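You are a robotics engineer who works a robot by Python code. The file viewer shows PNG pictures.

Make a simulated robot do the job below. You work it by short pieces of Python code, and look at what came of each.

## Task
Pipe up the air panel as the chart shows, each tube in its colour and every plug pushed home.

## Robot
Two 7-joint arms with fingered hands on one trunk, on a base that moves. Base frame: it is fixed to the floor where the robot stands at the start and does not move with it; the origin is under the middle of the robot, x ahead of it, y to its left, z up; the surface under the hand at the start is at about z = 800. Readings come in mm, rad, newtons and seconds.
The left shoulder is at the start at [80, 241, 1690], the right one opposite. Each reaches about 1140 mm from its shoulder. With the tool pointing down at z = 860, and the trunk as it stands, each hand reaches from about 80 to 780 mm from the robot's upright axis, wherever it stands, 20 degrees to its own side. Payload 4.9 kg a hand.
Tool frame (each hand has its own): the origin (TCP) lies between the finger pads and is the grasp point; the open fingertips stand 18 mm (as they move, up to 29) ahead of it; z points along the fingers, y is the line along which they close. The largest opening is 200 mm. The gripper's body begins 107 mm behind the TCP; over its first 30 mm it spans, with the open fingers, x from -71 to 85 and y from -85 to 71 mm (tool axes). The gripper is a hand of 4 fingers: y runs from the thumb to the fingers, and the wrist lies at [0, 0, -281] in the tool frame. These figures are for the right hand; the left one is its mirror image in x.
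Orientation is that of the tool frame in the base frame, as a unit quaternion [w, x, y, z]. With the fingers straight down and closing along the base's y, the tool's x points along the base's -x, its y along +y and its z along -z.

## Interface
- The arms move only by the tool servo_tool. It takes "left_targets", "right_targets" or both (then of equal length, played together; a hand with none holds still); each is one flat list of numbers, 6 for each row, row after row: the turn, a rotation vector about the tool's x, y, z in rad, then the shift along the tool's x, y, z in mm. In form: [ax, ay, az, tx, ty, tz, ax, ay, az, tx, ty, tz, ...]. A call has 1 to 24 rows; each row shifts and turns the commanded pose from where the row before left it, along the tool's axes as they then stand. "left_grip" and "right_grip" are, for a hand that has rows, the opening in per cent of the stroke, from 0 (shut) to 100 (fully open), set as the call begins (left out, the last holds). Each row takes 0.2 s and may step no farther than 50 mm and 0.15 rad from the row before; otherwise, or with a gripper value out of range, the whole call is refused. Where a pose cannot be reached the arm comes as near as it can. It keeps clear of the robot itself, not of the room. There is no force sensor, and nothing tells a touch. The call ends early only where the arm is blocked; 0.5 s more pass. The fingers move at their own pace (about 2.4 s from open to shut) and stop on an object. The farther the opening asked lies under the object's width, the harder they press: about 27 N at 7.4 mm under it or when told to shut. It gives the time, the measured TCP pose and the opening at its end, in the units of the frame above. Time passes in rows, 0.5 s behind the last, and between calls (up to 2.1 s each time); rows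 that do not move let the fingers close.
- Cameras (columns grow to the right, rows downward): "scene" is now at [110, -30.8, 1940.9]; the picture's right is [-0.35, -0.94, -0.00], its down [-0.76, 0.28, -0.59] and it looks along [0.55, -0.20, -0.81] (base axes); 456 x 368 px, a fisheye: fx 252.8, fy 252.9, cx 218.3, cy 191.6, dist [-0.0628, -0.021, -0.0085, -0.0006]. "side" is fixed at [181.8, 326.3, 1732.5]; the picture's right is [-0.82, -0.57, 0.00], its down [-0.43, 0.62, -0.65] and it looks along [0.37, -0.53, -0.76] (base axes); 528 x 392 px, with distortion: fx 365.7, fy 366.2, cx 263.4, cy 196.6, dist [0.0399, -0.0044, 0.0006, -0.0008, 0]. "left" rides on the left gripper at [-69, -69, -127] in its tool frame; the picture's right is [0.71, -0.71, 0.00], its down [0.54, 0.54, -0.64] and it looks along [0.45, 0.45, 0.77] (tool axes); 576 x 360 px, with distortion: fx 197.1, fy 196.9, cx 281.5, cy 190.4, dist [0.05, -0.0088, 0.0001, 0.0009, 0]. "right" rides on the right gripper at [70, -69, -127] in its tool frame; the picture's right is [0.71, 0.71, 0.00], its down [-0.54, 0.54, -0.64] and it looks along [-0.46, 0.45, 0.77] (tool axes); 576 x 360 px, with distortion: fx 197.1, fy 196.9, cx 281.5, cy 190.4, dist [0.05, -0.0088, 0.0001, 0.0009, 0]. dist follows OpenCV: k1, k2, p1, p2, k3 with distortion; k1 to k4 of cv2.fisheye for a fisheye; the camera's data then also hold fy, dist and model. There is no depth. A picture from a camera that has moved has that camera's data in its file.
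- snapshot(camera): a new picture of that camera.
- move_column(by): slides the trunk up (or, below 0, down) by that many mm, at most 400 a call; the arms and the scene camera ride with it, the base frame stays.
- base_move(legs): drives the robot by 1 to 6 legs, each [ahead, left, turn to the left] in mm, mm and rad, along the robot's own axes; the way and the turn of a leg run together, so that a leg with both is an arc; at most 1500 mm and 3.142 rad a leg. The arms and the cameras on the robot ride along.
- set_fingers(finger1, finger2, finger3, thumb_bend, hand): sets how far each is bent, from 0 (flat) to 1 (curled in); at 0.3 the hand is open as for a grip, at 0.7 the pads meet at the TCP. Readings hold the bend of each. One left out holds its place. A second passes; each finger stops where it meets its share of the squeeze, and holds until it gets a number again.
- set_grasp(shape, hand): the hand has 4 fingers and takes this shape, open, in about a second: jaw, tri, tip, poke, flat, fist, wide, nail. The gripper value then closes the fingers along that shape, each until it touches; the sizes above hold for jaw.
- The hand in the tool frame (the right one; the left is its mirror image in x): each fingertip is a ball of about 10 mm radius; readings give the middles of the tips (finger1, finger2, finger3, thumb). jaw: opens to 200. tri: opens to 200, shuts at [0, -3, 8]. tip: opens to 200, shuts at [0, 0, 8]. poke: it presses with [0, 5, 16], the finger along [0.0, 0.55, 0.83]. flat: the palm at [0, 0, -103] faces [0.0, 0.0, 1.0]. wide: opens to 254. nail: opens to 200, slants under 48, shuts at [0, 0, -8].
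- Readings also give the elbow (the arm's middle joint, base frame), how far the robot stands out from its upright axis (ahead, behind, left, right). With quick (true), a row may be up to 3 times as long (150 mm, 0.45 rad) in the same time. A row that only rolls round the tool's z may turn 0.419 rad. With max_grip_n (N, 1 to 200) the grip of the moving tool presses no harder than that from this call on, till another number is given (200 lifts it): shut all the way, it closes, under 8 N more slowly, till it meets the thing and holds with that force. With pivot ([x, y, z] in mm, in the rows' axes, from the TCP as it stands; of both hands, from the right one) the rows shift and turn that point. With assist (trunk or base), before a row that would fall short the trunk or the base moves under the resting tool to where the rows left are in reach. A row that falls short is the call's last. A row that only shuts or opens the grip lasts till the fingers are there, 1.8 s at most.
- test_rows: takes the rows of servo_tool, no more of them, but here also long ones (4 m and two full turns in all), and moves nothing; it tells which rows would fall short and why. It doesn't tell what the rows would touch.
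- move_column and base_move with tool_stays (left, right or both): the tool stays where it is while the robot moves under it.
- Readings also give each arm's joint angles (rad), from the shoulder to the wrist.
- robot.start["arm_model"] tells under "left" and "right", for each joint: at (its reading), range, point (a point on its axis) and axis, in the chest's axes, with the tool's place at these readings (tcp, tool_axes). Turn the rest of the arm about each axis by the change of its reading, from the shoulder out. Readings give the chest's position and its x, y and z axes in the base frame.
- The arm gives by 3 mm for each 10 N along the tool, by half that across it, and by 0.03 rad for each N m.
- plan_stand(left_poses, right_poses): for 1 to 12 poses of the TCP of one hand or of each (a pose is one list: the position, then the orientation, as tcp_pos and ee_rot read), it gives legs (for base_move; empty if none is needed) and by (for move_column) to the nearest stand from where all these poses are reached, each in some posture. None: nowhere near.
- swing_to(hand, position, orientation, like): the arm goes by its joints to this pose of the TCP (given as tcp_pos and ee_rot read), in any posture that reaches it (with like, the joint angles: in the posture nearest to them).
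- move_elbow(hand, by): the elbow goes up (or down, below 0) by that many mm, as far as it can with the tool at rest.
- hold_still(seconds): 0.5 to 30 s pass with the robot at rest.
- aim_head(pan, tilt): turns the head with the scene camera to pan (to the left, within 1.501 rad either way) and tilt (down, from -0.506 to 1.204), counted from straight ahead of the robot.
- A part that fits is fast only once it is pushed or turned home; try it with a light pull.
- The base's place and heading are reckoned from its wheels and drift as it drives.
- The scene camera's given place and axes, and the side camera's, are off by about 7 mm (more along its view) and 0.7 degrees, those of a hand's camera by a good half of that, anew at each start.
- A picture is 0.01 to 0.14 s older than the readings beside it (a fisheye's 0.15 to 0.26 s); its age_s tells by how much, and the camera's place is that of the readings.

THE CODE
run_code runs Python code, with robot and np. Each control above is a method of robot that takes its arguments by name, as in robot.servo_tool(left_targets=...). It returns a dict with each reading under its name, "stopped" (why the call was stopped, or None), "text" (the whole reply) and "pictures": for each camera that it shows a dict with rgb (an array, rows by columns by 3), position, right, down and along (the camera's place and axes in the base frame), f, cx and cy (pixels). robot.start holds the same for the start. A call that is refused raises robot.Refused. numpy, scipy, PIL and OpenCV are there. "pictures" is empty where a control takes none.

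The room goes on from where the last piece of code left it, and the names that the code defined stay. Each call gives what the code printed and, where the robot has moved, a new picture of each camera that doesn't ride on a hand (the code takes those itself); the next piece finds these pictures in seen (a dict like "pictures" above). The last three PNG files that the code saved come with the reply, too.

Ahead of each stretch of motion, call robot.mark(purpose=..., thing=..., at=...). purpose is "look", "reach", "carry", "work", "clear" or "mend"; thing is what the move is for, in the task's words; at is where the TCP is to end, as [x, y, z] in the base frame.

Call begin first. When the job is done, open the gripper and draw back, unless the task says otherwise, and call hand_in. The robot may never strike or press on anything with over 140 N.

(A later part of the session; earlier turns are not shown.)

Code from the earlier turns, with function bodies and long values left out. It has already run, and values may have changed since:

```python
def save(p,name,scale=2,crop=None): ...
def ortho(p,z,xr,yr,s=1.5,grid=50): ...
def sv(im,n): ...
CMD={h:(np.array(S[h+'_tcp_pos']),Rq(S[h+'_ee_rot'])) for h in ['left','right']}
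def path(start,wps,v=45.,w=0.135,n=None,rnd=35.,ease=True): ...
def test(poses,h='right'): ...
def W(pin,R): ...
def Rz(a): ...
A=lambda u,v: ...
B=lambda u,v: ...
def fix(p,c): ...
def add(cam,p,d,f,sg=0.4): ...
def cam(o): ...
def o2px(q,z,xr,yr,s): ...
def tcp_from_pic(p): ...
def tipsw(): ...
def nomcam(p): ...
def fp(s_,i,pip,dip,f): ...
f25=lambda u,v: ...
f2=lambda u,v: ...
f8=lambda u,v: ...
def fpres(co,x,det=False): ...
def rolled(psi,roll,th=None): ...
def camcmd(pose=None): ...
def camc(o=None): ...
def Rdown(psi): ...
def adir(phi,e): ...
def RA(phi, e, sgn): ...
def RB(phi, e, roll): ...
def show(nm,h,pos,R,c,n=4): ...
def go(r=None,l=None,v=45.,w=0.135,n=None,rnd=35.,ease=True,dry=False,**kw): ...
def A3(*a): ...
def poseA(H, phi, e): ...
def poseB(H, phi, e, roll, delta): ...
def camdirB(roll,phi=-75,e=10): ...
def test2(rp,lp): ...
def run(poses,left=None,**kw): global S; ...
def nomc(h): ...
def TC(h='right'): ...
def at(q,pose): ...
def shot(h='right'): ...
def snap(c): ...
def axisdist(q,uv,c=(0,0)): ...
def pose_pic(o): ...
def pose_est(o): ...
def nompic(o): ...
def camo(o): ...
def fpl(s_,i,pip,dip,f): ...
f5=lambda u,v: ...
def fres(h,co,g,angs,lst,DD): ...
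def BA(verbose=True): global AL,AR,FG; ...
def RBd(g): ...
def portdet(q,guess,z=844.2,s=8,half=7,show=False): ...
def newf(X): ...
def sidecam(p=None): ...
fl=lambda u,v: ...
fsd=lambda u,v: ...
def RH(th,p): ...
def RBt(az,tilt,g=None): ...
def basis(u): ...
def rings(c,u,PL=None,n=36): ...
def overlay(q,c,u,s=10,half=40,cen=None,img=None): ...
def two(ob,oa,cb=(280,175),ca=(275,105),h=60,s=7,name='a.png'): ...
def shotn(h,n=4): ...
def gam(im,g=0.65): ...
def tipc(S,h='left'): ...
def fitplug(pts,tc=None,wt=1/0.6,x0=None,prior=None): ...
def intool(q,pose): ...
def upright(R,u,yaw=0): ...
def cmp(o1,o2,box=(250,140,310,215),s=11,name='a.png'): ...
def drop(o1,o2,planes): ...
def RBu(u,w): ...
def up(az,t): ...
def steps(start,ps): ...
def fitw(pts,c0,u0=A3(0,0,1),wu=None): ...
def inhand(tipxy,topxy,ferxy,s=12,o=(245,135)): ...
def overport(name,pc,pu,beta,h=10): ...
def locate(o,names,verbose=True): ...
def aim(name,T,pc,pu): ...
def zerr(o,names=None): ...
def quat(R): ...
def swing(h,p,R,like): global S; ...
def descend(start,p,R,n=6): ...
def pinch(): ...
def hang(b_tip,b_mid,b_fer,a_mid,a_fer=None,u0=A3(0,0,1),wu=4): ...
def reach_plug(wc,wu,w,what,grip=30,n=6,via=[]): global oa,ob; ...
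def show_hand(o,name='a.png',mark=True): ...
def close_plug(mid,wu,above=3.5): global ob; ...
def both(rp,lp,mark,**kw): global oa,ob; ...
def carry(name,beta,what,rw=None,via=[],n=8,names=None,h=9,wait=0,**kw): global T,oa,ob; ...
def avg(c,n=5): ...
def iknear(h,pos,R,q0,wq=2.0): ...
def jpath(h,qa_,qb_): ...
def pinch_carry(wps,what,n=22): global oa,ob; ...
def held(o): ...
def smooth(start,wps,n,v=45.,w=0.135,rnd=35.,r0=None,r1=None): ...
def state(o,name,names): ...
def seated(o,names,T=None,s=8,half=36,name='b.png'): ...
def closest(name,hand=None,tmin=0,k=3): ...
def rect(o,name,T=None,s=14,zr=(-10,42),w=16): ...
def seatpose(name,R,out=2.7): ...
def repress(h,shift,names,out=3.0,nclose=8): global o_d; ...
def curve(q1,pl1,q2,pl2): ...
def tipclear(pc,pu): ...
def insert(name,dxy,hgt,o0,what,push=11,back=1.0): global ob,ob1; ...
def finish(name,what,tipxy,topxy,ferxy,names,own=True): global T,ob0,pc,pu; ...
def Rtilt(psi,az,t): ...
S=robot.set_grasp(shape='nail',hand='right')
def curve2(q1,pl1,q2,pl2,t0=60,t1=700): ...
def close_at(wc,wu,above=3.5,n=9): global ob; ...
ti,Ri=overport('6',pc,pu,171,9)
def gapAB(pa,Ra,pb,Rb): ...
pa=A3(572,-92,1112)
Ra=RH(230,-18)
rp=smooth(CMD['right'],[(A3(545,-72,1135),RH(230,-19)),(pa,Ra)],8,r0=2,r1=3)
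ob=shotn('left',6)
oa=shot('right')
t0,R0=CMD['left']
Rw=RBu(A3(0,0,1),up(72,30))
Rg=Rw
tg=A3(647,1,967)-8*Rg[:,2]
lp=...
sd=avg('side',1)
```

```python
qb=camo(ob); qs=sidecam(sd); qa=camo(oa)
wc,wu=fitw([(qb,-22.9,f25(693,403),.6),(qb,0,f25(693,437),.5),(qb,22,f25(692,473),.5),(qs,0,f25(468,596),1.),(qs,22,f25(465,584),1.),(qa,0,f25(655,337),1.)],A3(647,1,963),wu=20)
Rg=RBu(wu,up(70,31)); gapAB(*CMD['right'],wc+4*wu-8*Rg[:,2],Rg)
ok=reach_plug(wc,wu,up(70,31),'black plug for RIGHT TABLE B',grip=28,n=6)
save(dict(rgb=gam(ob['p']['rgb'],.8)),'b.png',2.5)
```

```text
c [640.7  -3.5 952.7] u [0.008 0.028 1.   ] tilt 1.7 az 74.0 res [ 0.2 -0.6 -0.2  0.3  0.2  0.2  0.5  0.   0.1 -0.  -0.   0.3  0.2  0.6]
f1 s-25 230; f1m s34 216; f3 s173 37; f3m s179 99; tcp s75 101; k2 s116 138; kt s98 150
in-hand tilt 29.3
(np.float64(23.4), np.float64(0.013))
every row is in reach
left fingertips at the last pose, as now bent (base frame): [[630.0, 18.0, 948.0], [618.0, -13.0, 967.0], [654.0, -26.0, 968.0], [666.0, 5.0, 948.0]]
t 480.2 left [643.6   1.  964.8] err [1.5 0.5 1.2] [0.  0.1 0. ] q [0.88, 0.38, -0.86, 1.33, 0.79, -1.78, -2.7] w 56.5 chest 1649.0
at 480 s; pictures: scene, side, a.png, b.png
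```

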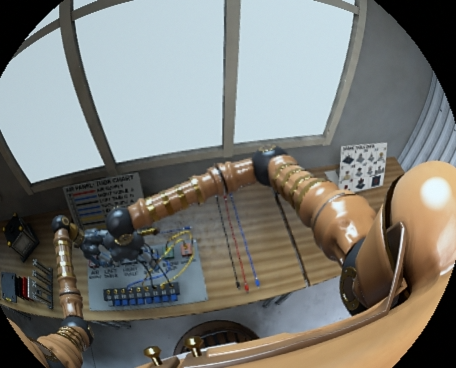

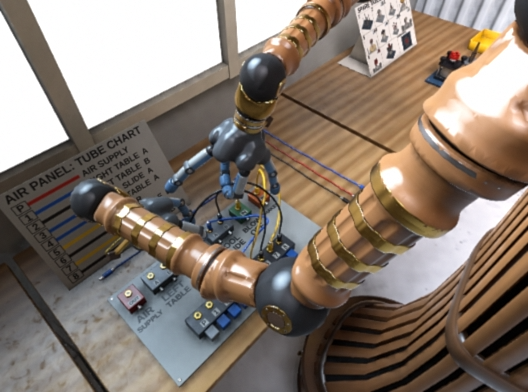

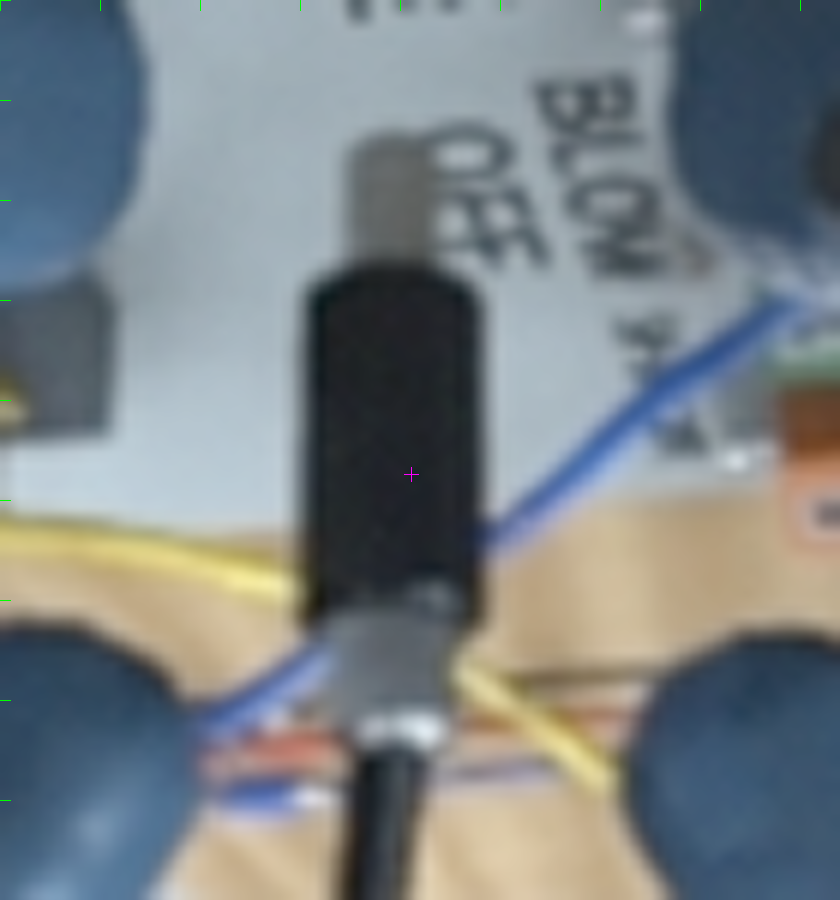

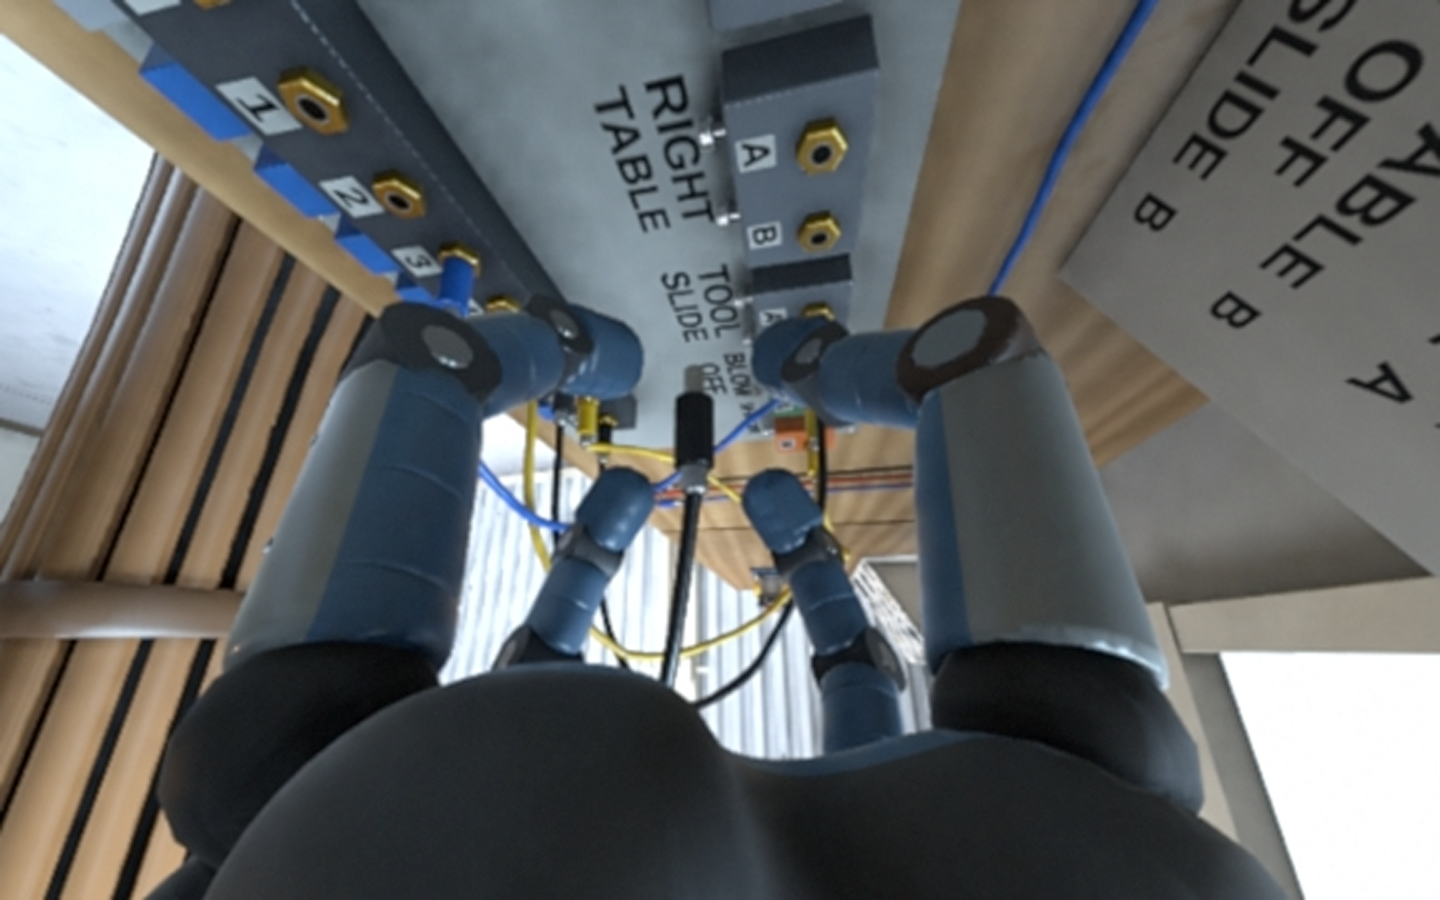

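```python
close_plug((393,458),wu,5.0)
```

```text
shift [ 0.4  2.2 -3.2]
t 482.7 left [6.423e+02 7.000e-01 9.679e+02] err [ 1.3 -0.4  0.6] [ 0.  -0.1  0.1] q [0.88, 0.37, -0.86, 1.35, 0.79, -1.79, -2.7] w 10.5 chest 1649.0
[[-14.4, -0.2, 8.1], [-0.4, 12.8, 7.4], [13.9, 1.0, 7.3], [-0.3, -12.5, 6.5]]
at 484 s; pictures: scene, side, a.png
```

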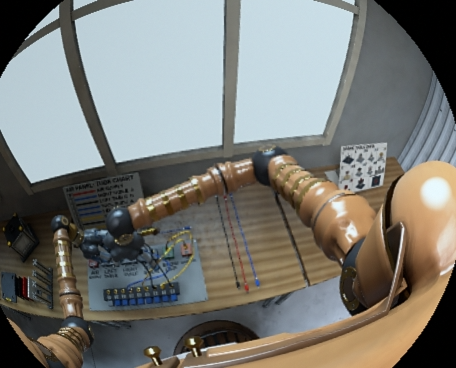

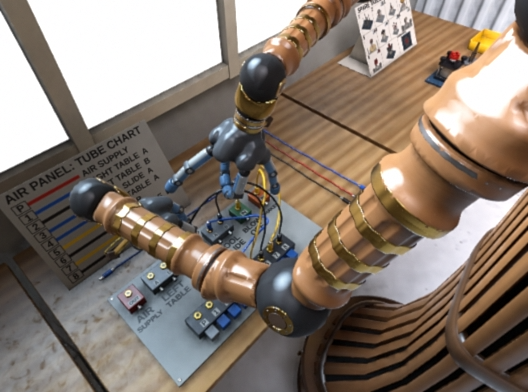

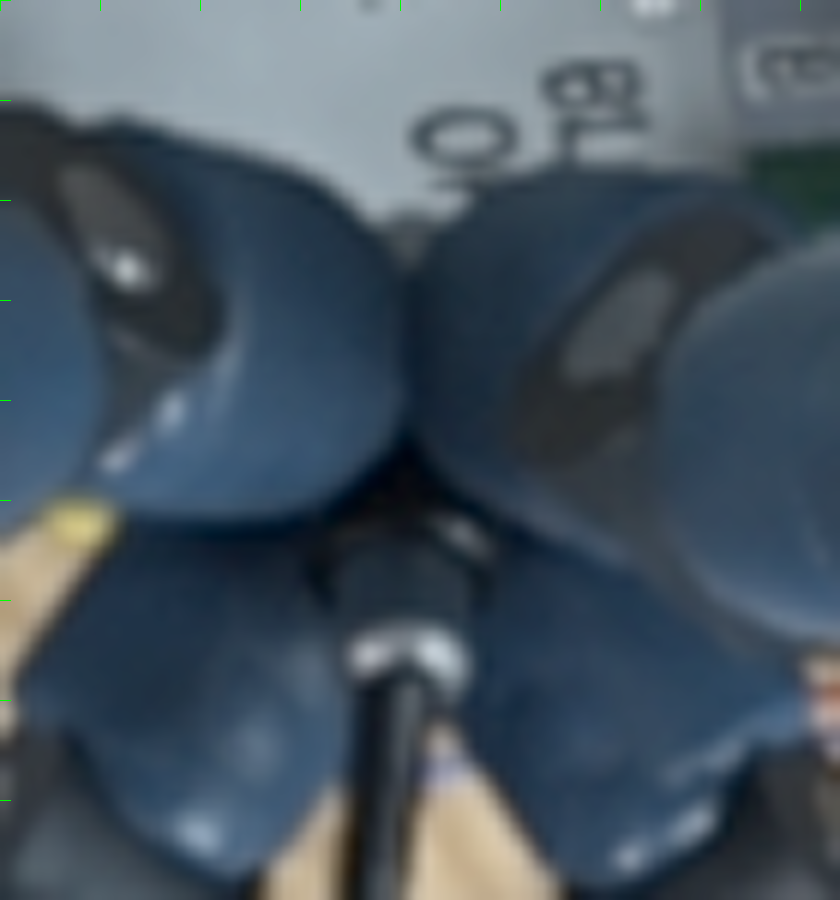

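```python
pc,pu=inhand((408,253),(402,572),(404,665)); tipclear(pc,pu); print(CMD['left'][1]@pu)
wA=[(A3(575,-105,1170),RH(226,-22)),(A3(590,-280,1175),RH(205,-20)),(A3(645,-500,1060),RH(183,-8)),(A3(676,-594,875),Rdown(173))]
rpA=smooth(CMD['right'],wA,21,r0=4,r1=5)
ok=carry('RB',81,'black plug for RIGHT TABLE B',rw=rpA,via=[(A3(675,-38,930),None)],n=11,wait=6,names=['RA','LB','2','4','1'],right_grip=8,max_grip_n=200)
```

```text
c [-0.6 -0.1 10.8] u [ 0.096  0.09  -0.991] tilt 7.6 tip [-2.9 -2.3 34.6] res [-0.2  0.1 -0.   0.   0.4 -0.2 -0.1  0.1] sd [0.36 0.38 0.75 0.01 0.01]
tips above body end [14.4 17.6 18.  16.2] radius [14.  12.6 14.1 12.7] gap to nut [5.2 7.9 8.9 6.6]
[0.13945665 0.37234192 0.91755836]
R (np.float64(42.4), np.float64(0.089))
L (np.float64(18.1), np.float64(0.058))
t 492.1 right [ 676.7 -593.1  875.7] err [0.7 0.9 0.7] [-0.2  0.   0.5] q [0.97, 0.93, -1.98, 1.31, 0.98, -1.09, -0.83] w 16.2 chest 1649.8
t 492.1 left [687.4 -48.8 891.5] err [ 3.1 -1.2  1.4] [0.  0.  0.1] q [0.7, 0.34, -0.96, 1.31, 0.41, -1.5, -2.31] w 10.1 chest 1649.8
[[-12.4, -0.1, 8.3], [1.4, 12.1, 6.8], [13.2, -0.5, 7.2], [-0.3, -12.5, 6.5]]
RA [0.  0.5] 61; LB [-0.2 -0.1] 73; 2 [-0.4  0.8] 82; 4 [-0.1  1. ] 58; 1 [ 2.8 -1. ] 35; 
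corr [ 0.81  0.04  1.52  2.87 -0.49  0.45] true-cmd [ 2.51 -0.45  1.37] res [-1.6  0.7 -1.2  1.5  8.3  1.4  2.8  0.6 -6.8 -3.1]
at 492 s; pictures: scene, side, a.png, b.png, c.png
```

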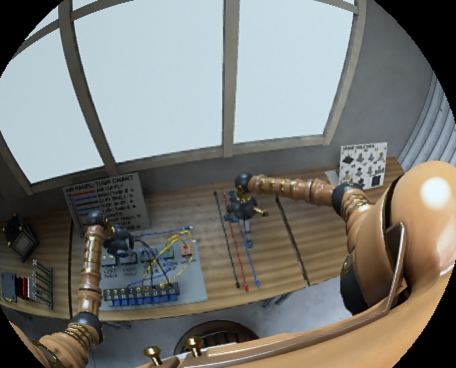

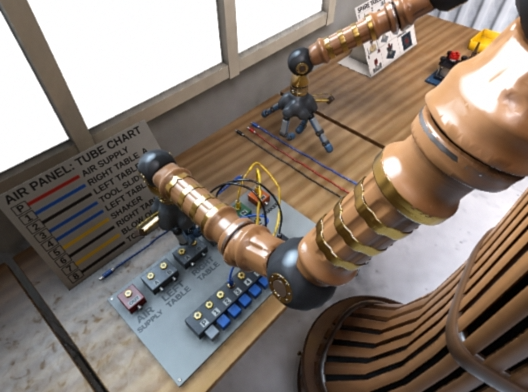

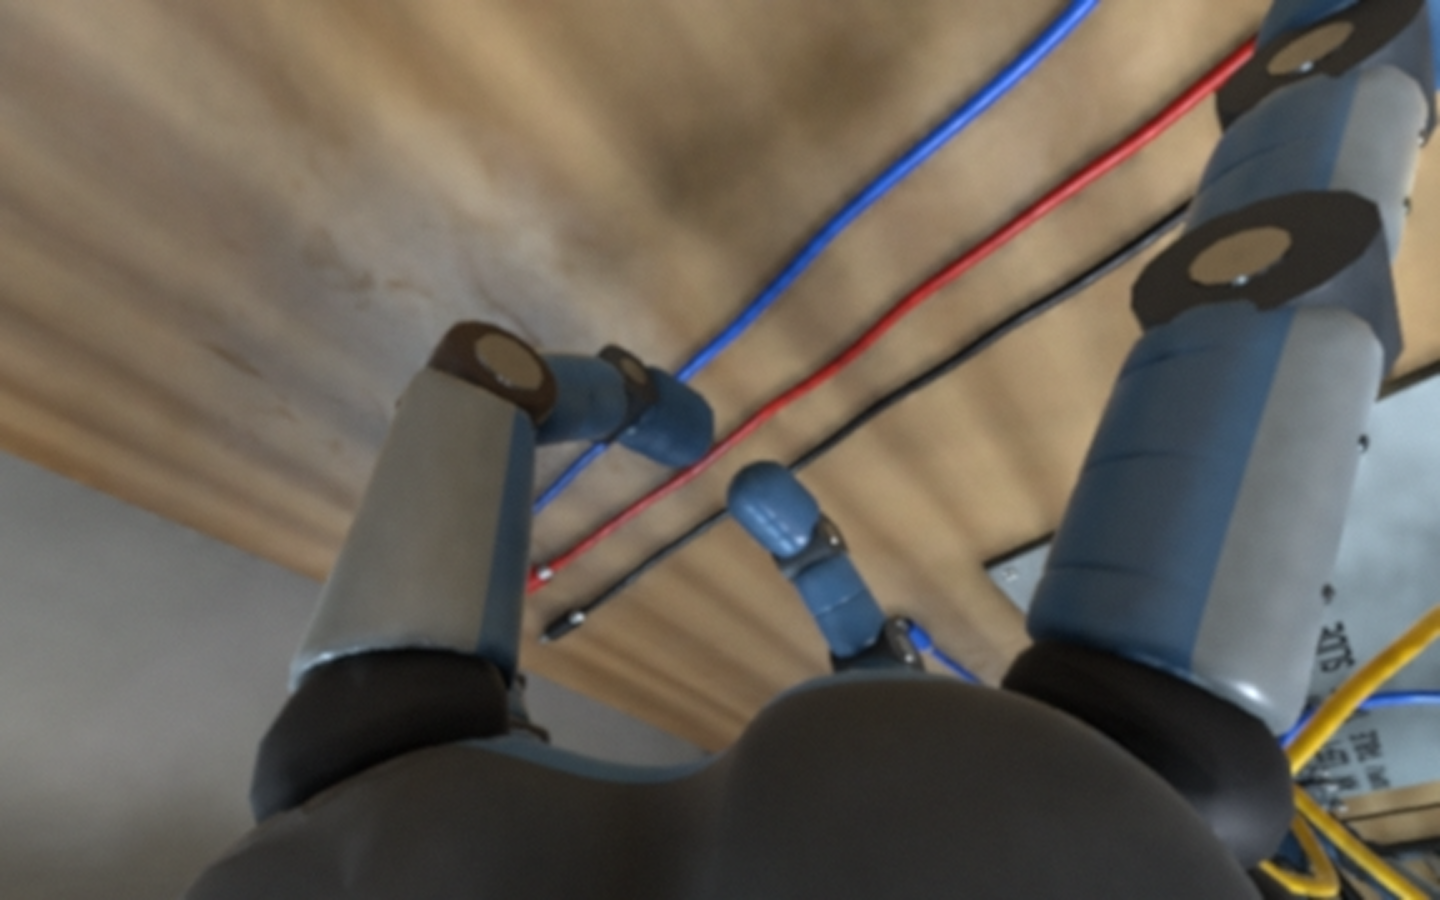

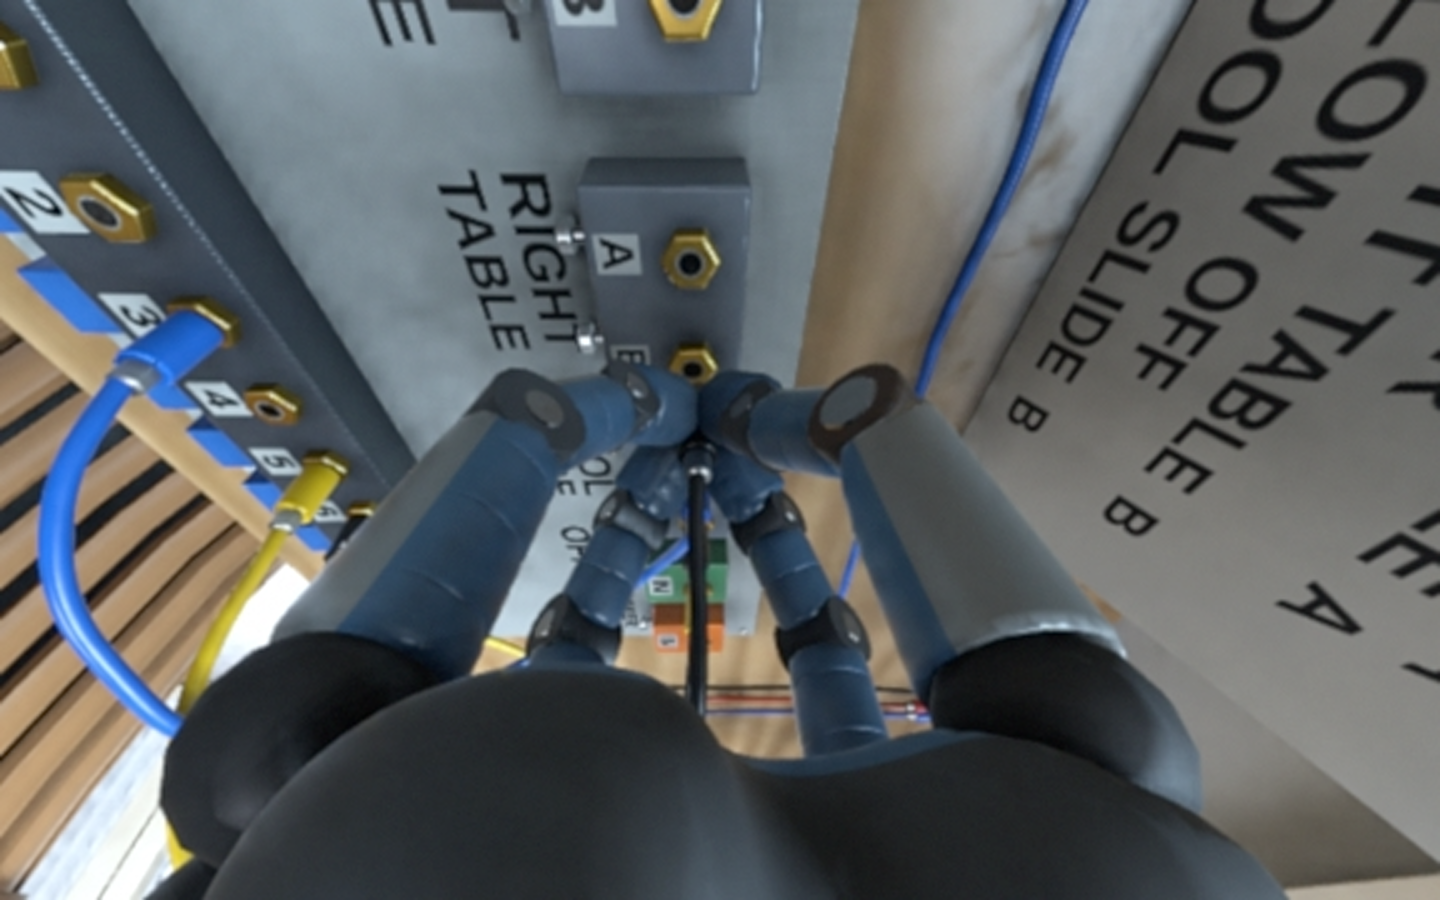

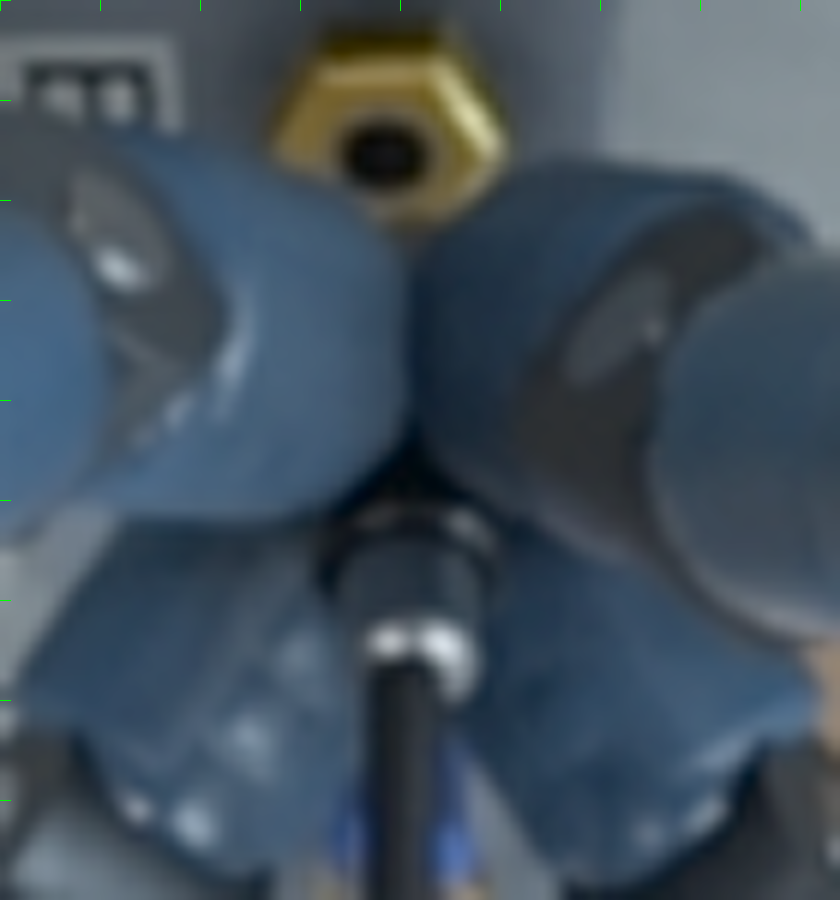

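```python
finish('RB','black plug for RIGHT TABLE B',(410,264),(410,568),(413,660),['RA','2','4'],own=True)
save(dict(rgb=gam(ob['p']['rgb'],.8)),'b.png',2.5)
oa=shotn('right',3); sv(ortho(camo(oa),804.5,(600,740),(-640,-500),6,10),'c.png')
```

```text
corr [-0.26 -0.87  0.03 -0.41 -0.4   0.02] true-cmd [ 1.44 -1.36 -0.11] res [ 0.3 -1.1  0.1 -0.6  0.5  0.5 -1.3  1.9]
c [-0.1 -0.2 11. ] u [ 0.079  0.058 -0.995] tilt 5.6 tip [-2.  -1.6 34.9] res [-0.1 -0.   0.1 -0.   0.4  0.1 -0.4  0.4] sd [0.38 0.39 0.79 0.01 0.01]
tip off [ 1.4 -2.5 11.8] axis [0.016 0.033 0.999] body end above port 21.799999999999997
t 493.4 left [684.3 -46.6 876.9] err [ 1.5 -1.3  2.6] [0.  0.  0.1] q [0.7, 0.34, -0.96, 1.27, 0.41, -1.46, -2.32] w 10.1 chest 1649.8
entry lag [-0.7 -0.8  1.5]
t 495.2 left [685.4 -47.3 868.7] err [ 2.6 -2.   1.4] [0.2 0.1 0.1] q [0.69, 0.34, -0.96, 1.25, 0.41, -1.44, -2.33] w 10.0 chest 1649.3
rest lag [-0.  -0.6  0.7] [[-13.0, 0.7, 6.1], [1.6, 12.4, 7.0], [13.2, -0.5, 7.2], [-0.3, -12.5, 6.5]]

corr [-0.38 -0.14 -0.67 -0.27 -0.22  0.07] true-cmd [ 1.32 -1.03 -0.33] res [-0.5  0.   0.2 -0.5  0.   0.5]
body end above port [ 0.1  0.9 -1.2] cam lag [-0.1  0.3 -0.2]
at 495 s; pictures: scene, side, a.png, b.png, c.png
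```

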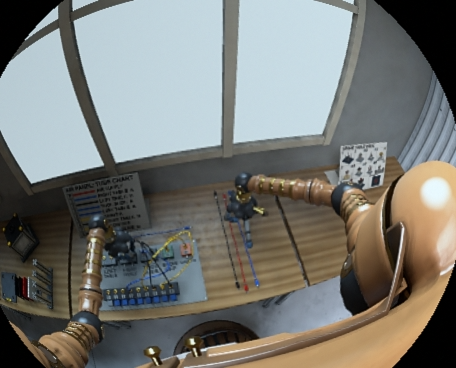

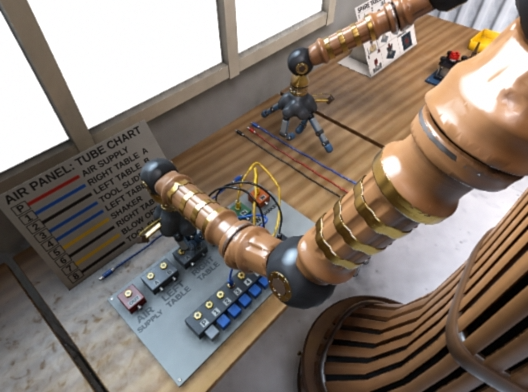

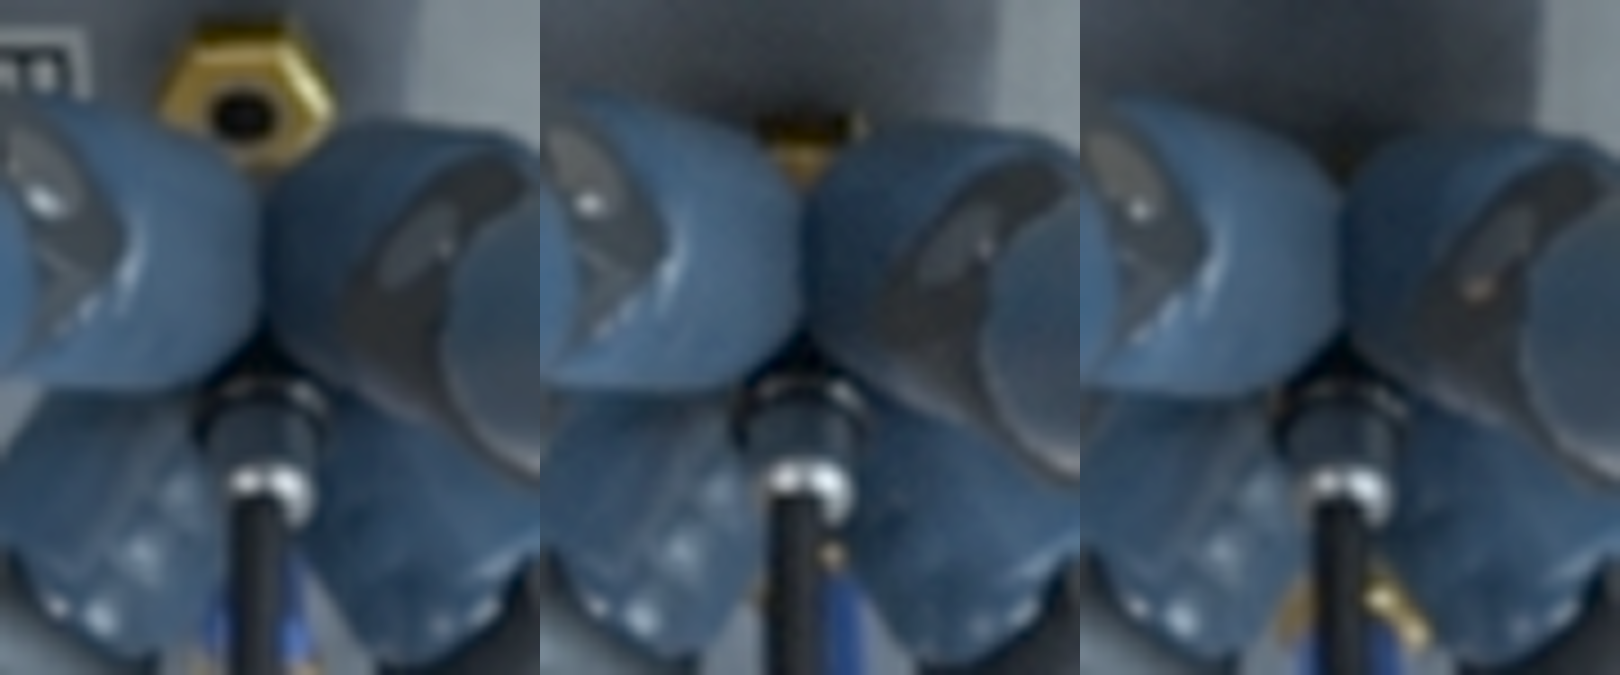

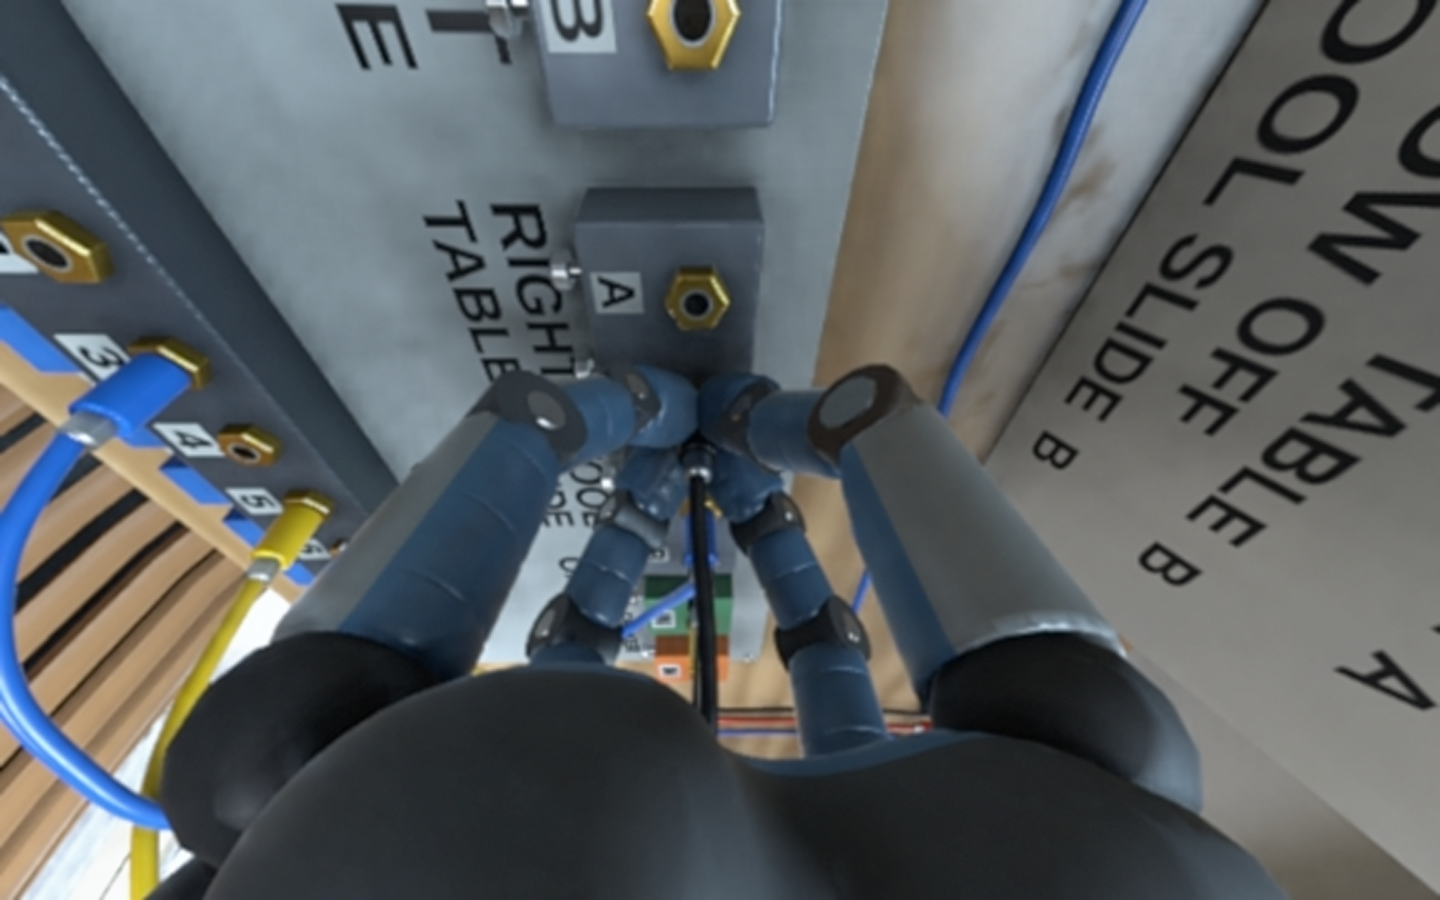

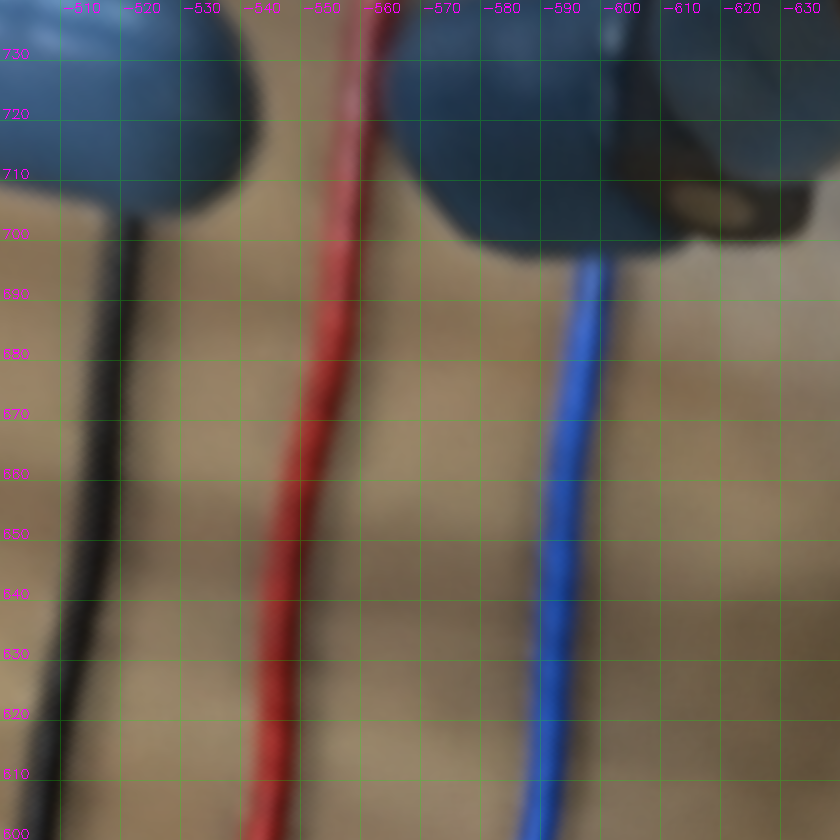

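```python
pp=A3(676,-596.6,802.5); Rp=Rdown(172)
rp=descend(CMD['right'],pp,Rp,9)
t0,R0=CMD['left']
lp=[(t0,R0)]*2+smooth(CMD['left'],[(t0+A3(0,5,30),R0),(A3(672,45,945),RBu(A3(0,0,1),up(92,22)))],8,r0=3,r1=3,rnd=15)
ok=both(rp,lp,('reach','blue tube for 1 - RIGHT TABLE A',pp),left_grip=28)
ob=shotn('left',4); Tb=locate(ob,['RA','LB','4','2','1'],True)
sv(np.hstack([rect(ob,n_,Tb,9,(-16,50),15) for n_ in ['RB','TA','3','5','6']]),'c.png')
pinch_carry([(A3(606,70,1184),None)],'blue tube for 1 - RIGHT TABLE A'); save(oa['p'],'a.png',1.6)
```

```text
R (np.float64(10.1), np.float64(0.003))
L (np.float64(25.3), np.float64(0.081))
t 497.7 right [ 675.5 -596.4  803.6] err [-0.5  0.2  1.1] [-0.1 -0.1 -0. ] q [0.88, 0.84, -1.95, 1.06, 0.99, -0.96, -0.91] w 16.2 chest 1649.5
t 497.7 left [673.7  45.7 946.9] err [1.7 0.7 1.9] [ 0.2 -0.2  0.1] q [0.91, 0.31, -0.8, 1.4, 0.6, -1.64, -2.43] w 54.4 chest 1649.5
RA [ 0.9 -0.8] 67; LB [ 1.1 -0.5] 91; 4 [ 0.5 -5.4] 6; 2 [-0.6 -0.2] 57; 1 [-0.9 -0.4] 61; 
corr [-0.6  -0.57 -1.41 -0.24 -0.11  0.21] true-cmd [1.26 0.7  0.82] res [-0.4  0.1 -0.8 -0.3  0.3  0.5  0.5 -0.5]
t 498.8 right [ 675.7 -595.4  805.1] err [-0.3  1.2  2.6] [-0.1 -0.1 -0.1] q [0.88, 0.84, -1.95, 1.07, 0.99, -0.97, -0.91] w 0.0 chest 1648.6
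[[145.6, -0.1, -13.7], [-0.1, 8.0, -5.4], [-145.8, -0.1, -12.7], [-0.4, -10.1, -5.4]]
t 500.7 right [ 675.8 -596.9  872.7] err [-0.2 -0.3  0.2] [-0.1  0.  -0.1] q [0.97, 0.93, -1.97, 1.29, 0.98, -1.08, -0.82] w 0.0 chest 1649.8
at 501 s; pictures: scene, side, b.png, c.png, a.png
```

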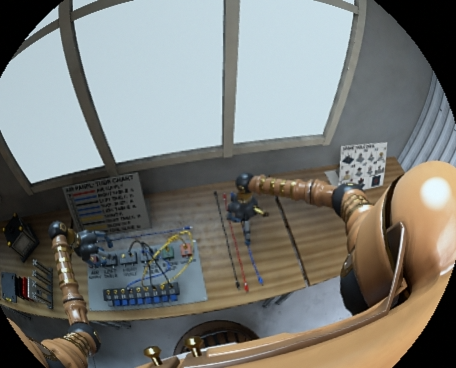

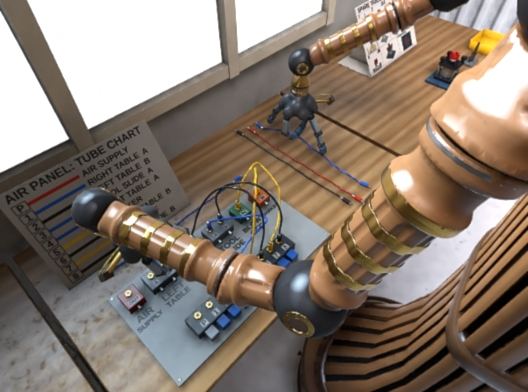

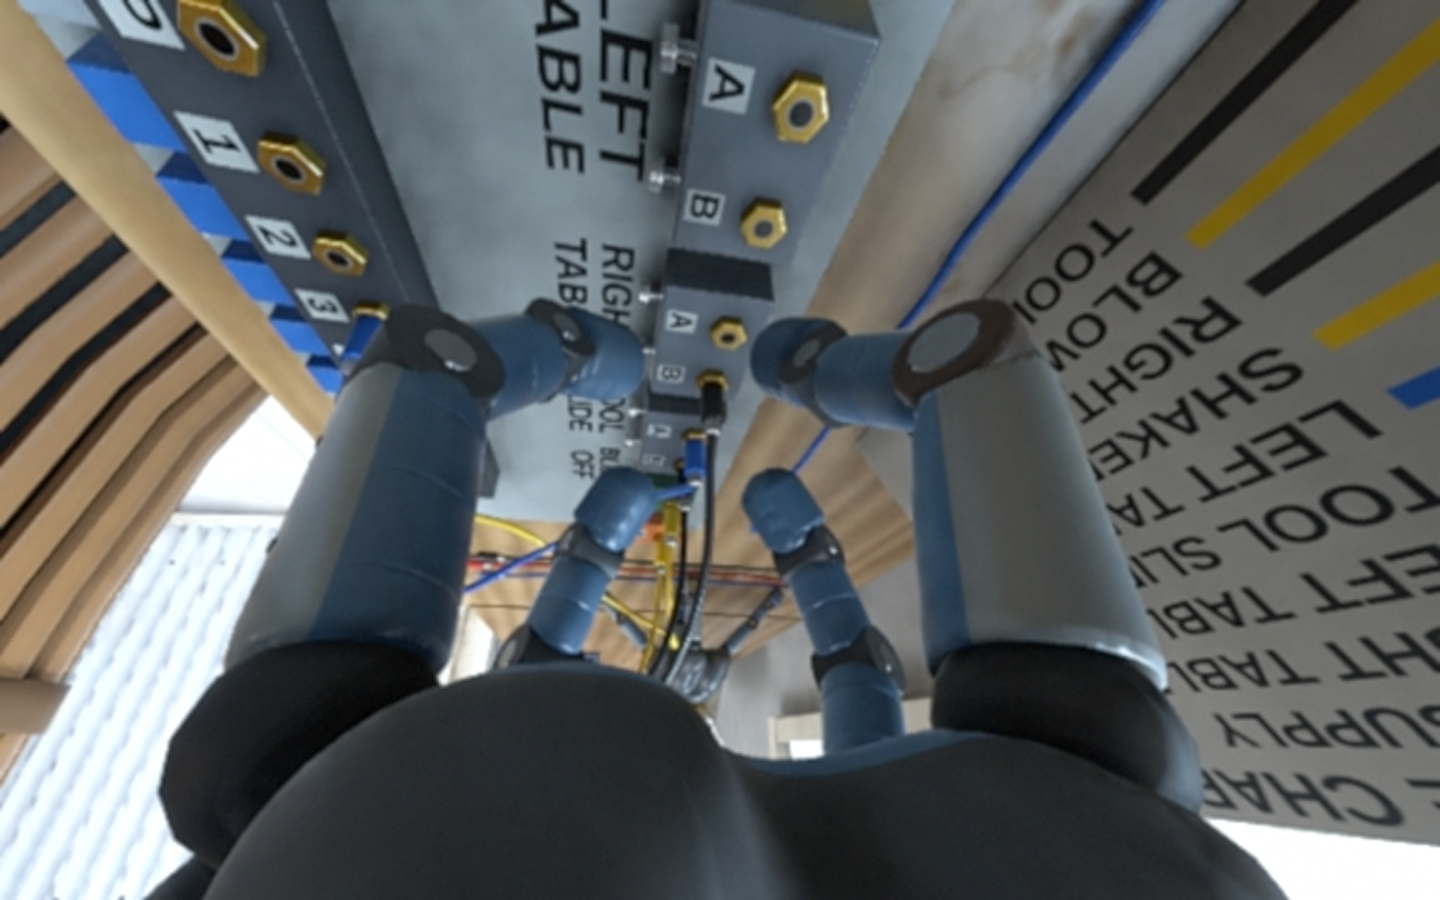

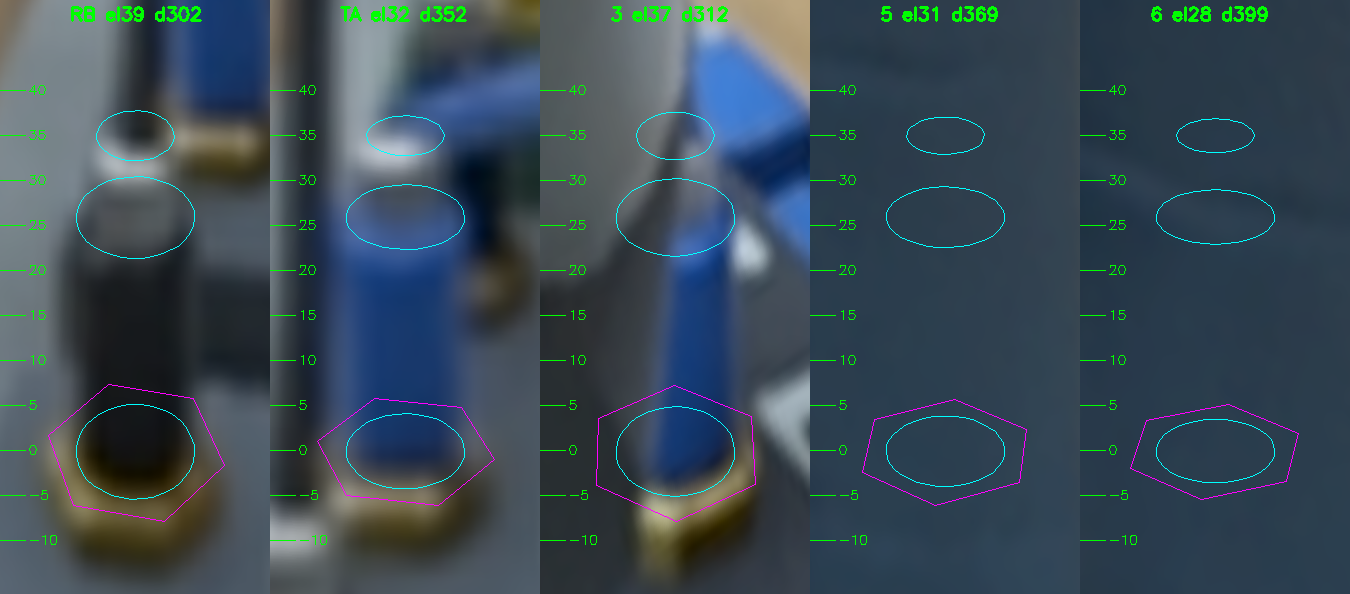

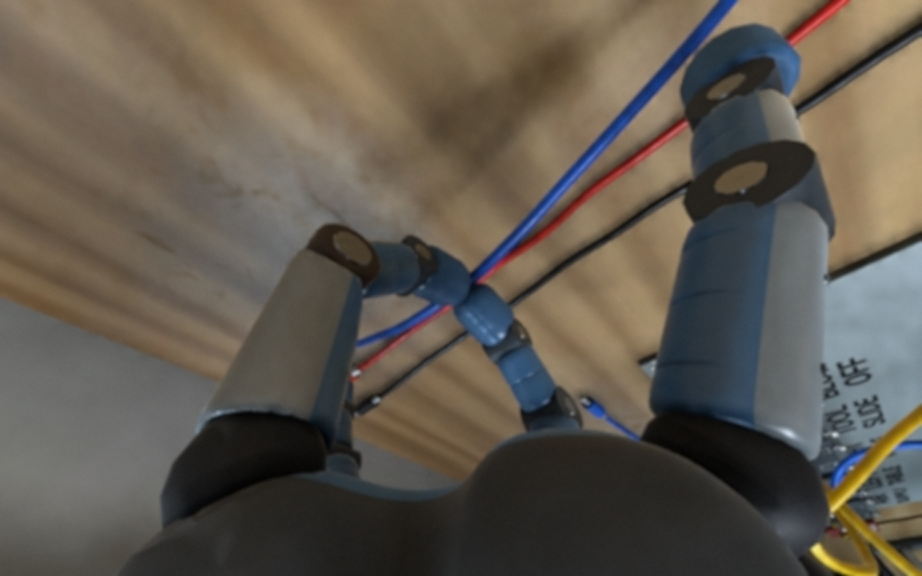

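```python
Rc=RH(190,-30)
w1=[(A3(668,-592,1000),RH(175,-8)),(A3(645,-555,1125),RH(182,-22)),(A3(555,-375,1235),Rc)]
rp1=smooth(CMD['right'],w1,15,r0=4,r1=4)
lp=smooth(CMD['left'],[(A3(600,130,985),RBu(A3(0,0,1),up(108,26))),(A3(450,150,985),RBu(A3(0,0,1),up(135,29)))],15,r0=5,r1=6)
ok=both(rp1,lp,('carry','blue tube for 1 - RIGHT TABLE A',A3(598,72,1184)))
if ok:
    sd=avg('side',1); save(sd,'c.png',2)
    w2=[(A3(518,-255,1264),Rc),(A3(520,-110,1270),Rc),(A3(565,30,1235),Rc),(A3(598,72,1184),Rc)]
    rp2=smooth(CMD['right'],w2,22,r0=4,r1=11); print(steps(CMD['right'],rp2)); r=test(rp2)
```

```text
R (np.float64(44.5), np.float64(0.092))
L (np.float64(27.7), np.float64(0.087))
t 505.4 right [ 552.9 -372.8 1234.2] err [-2.1  2.2 -0.8] [-0.   0.2 -0.1] q [1.0, 1.07, -1.96, 2.52, 0.46, -1.66, -0.26] w 0.0 chest 1649.0
t 505.4 left [452.3 150.3 986.6] err [2.3 0.3 1.6] [-0.1 -0.1 -0.1] q [1.4, -0.26, -0.41, 1.97, 0.41, -1.83, -2.49] w 54.4 chest 1649.0
(np.float64(34.3), np.float64(0.0))
every row is in reach
right fingertips at the last pose, as now bent (base frame): [[495.0, 54.0, 1118.0], [592.0, 81.0, 1187.0], [701.0, 92.0, 1239.0], [595.0, 63.0, 1187.0]]
at 509 s; pictures: scene, side, a.png, b.png, c.png
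```

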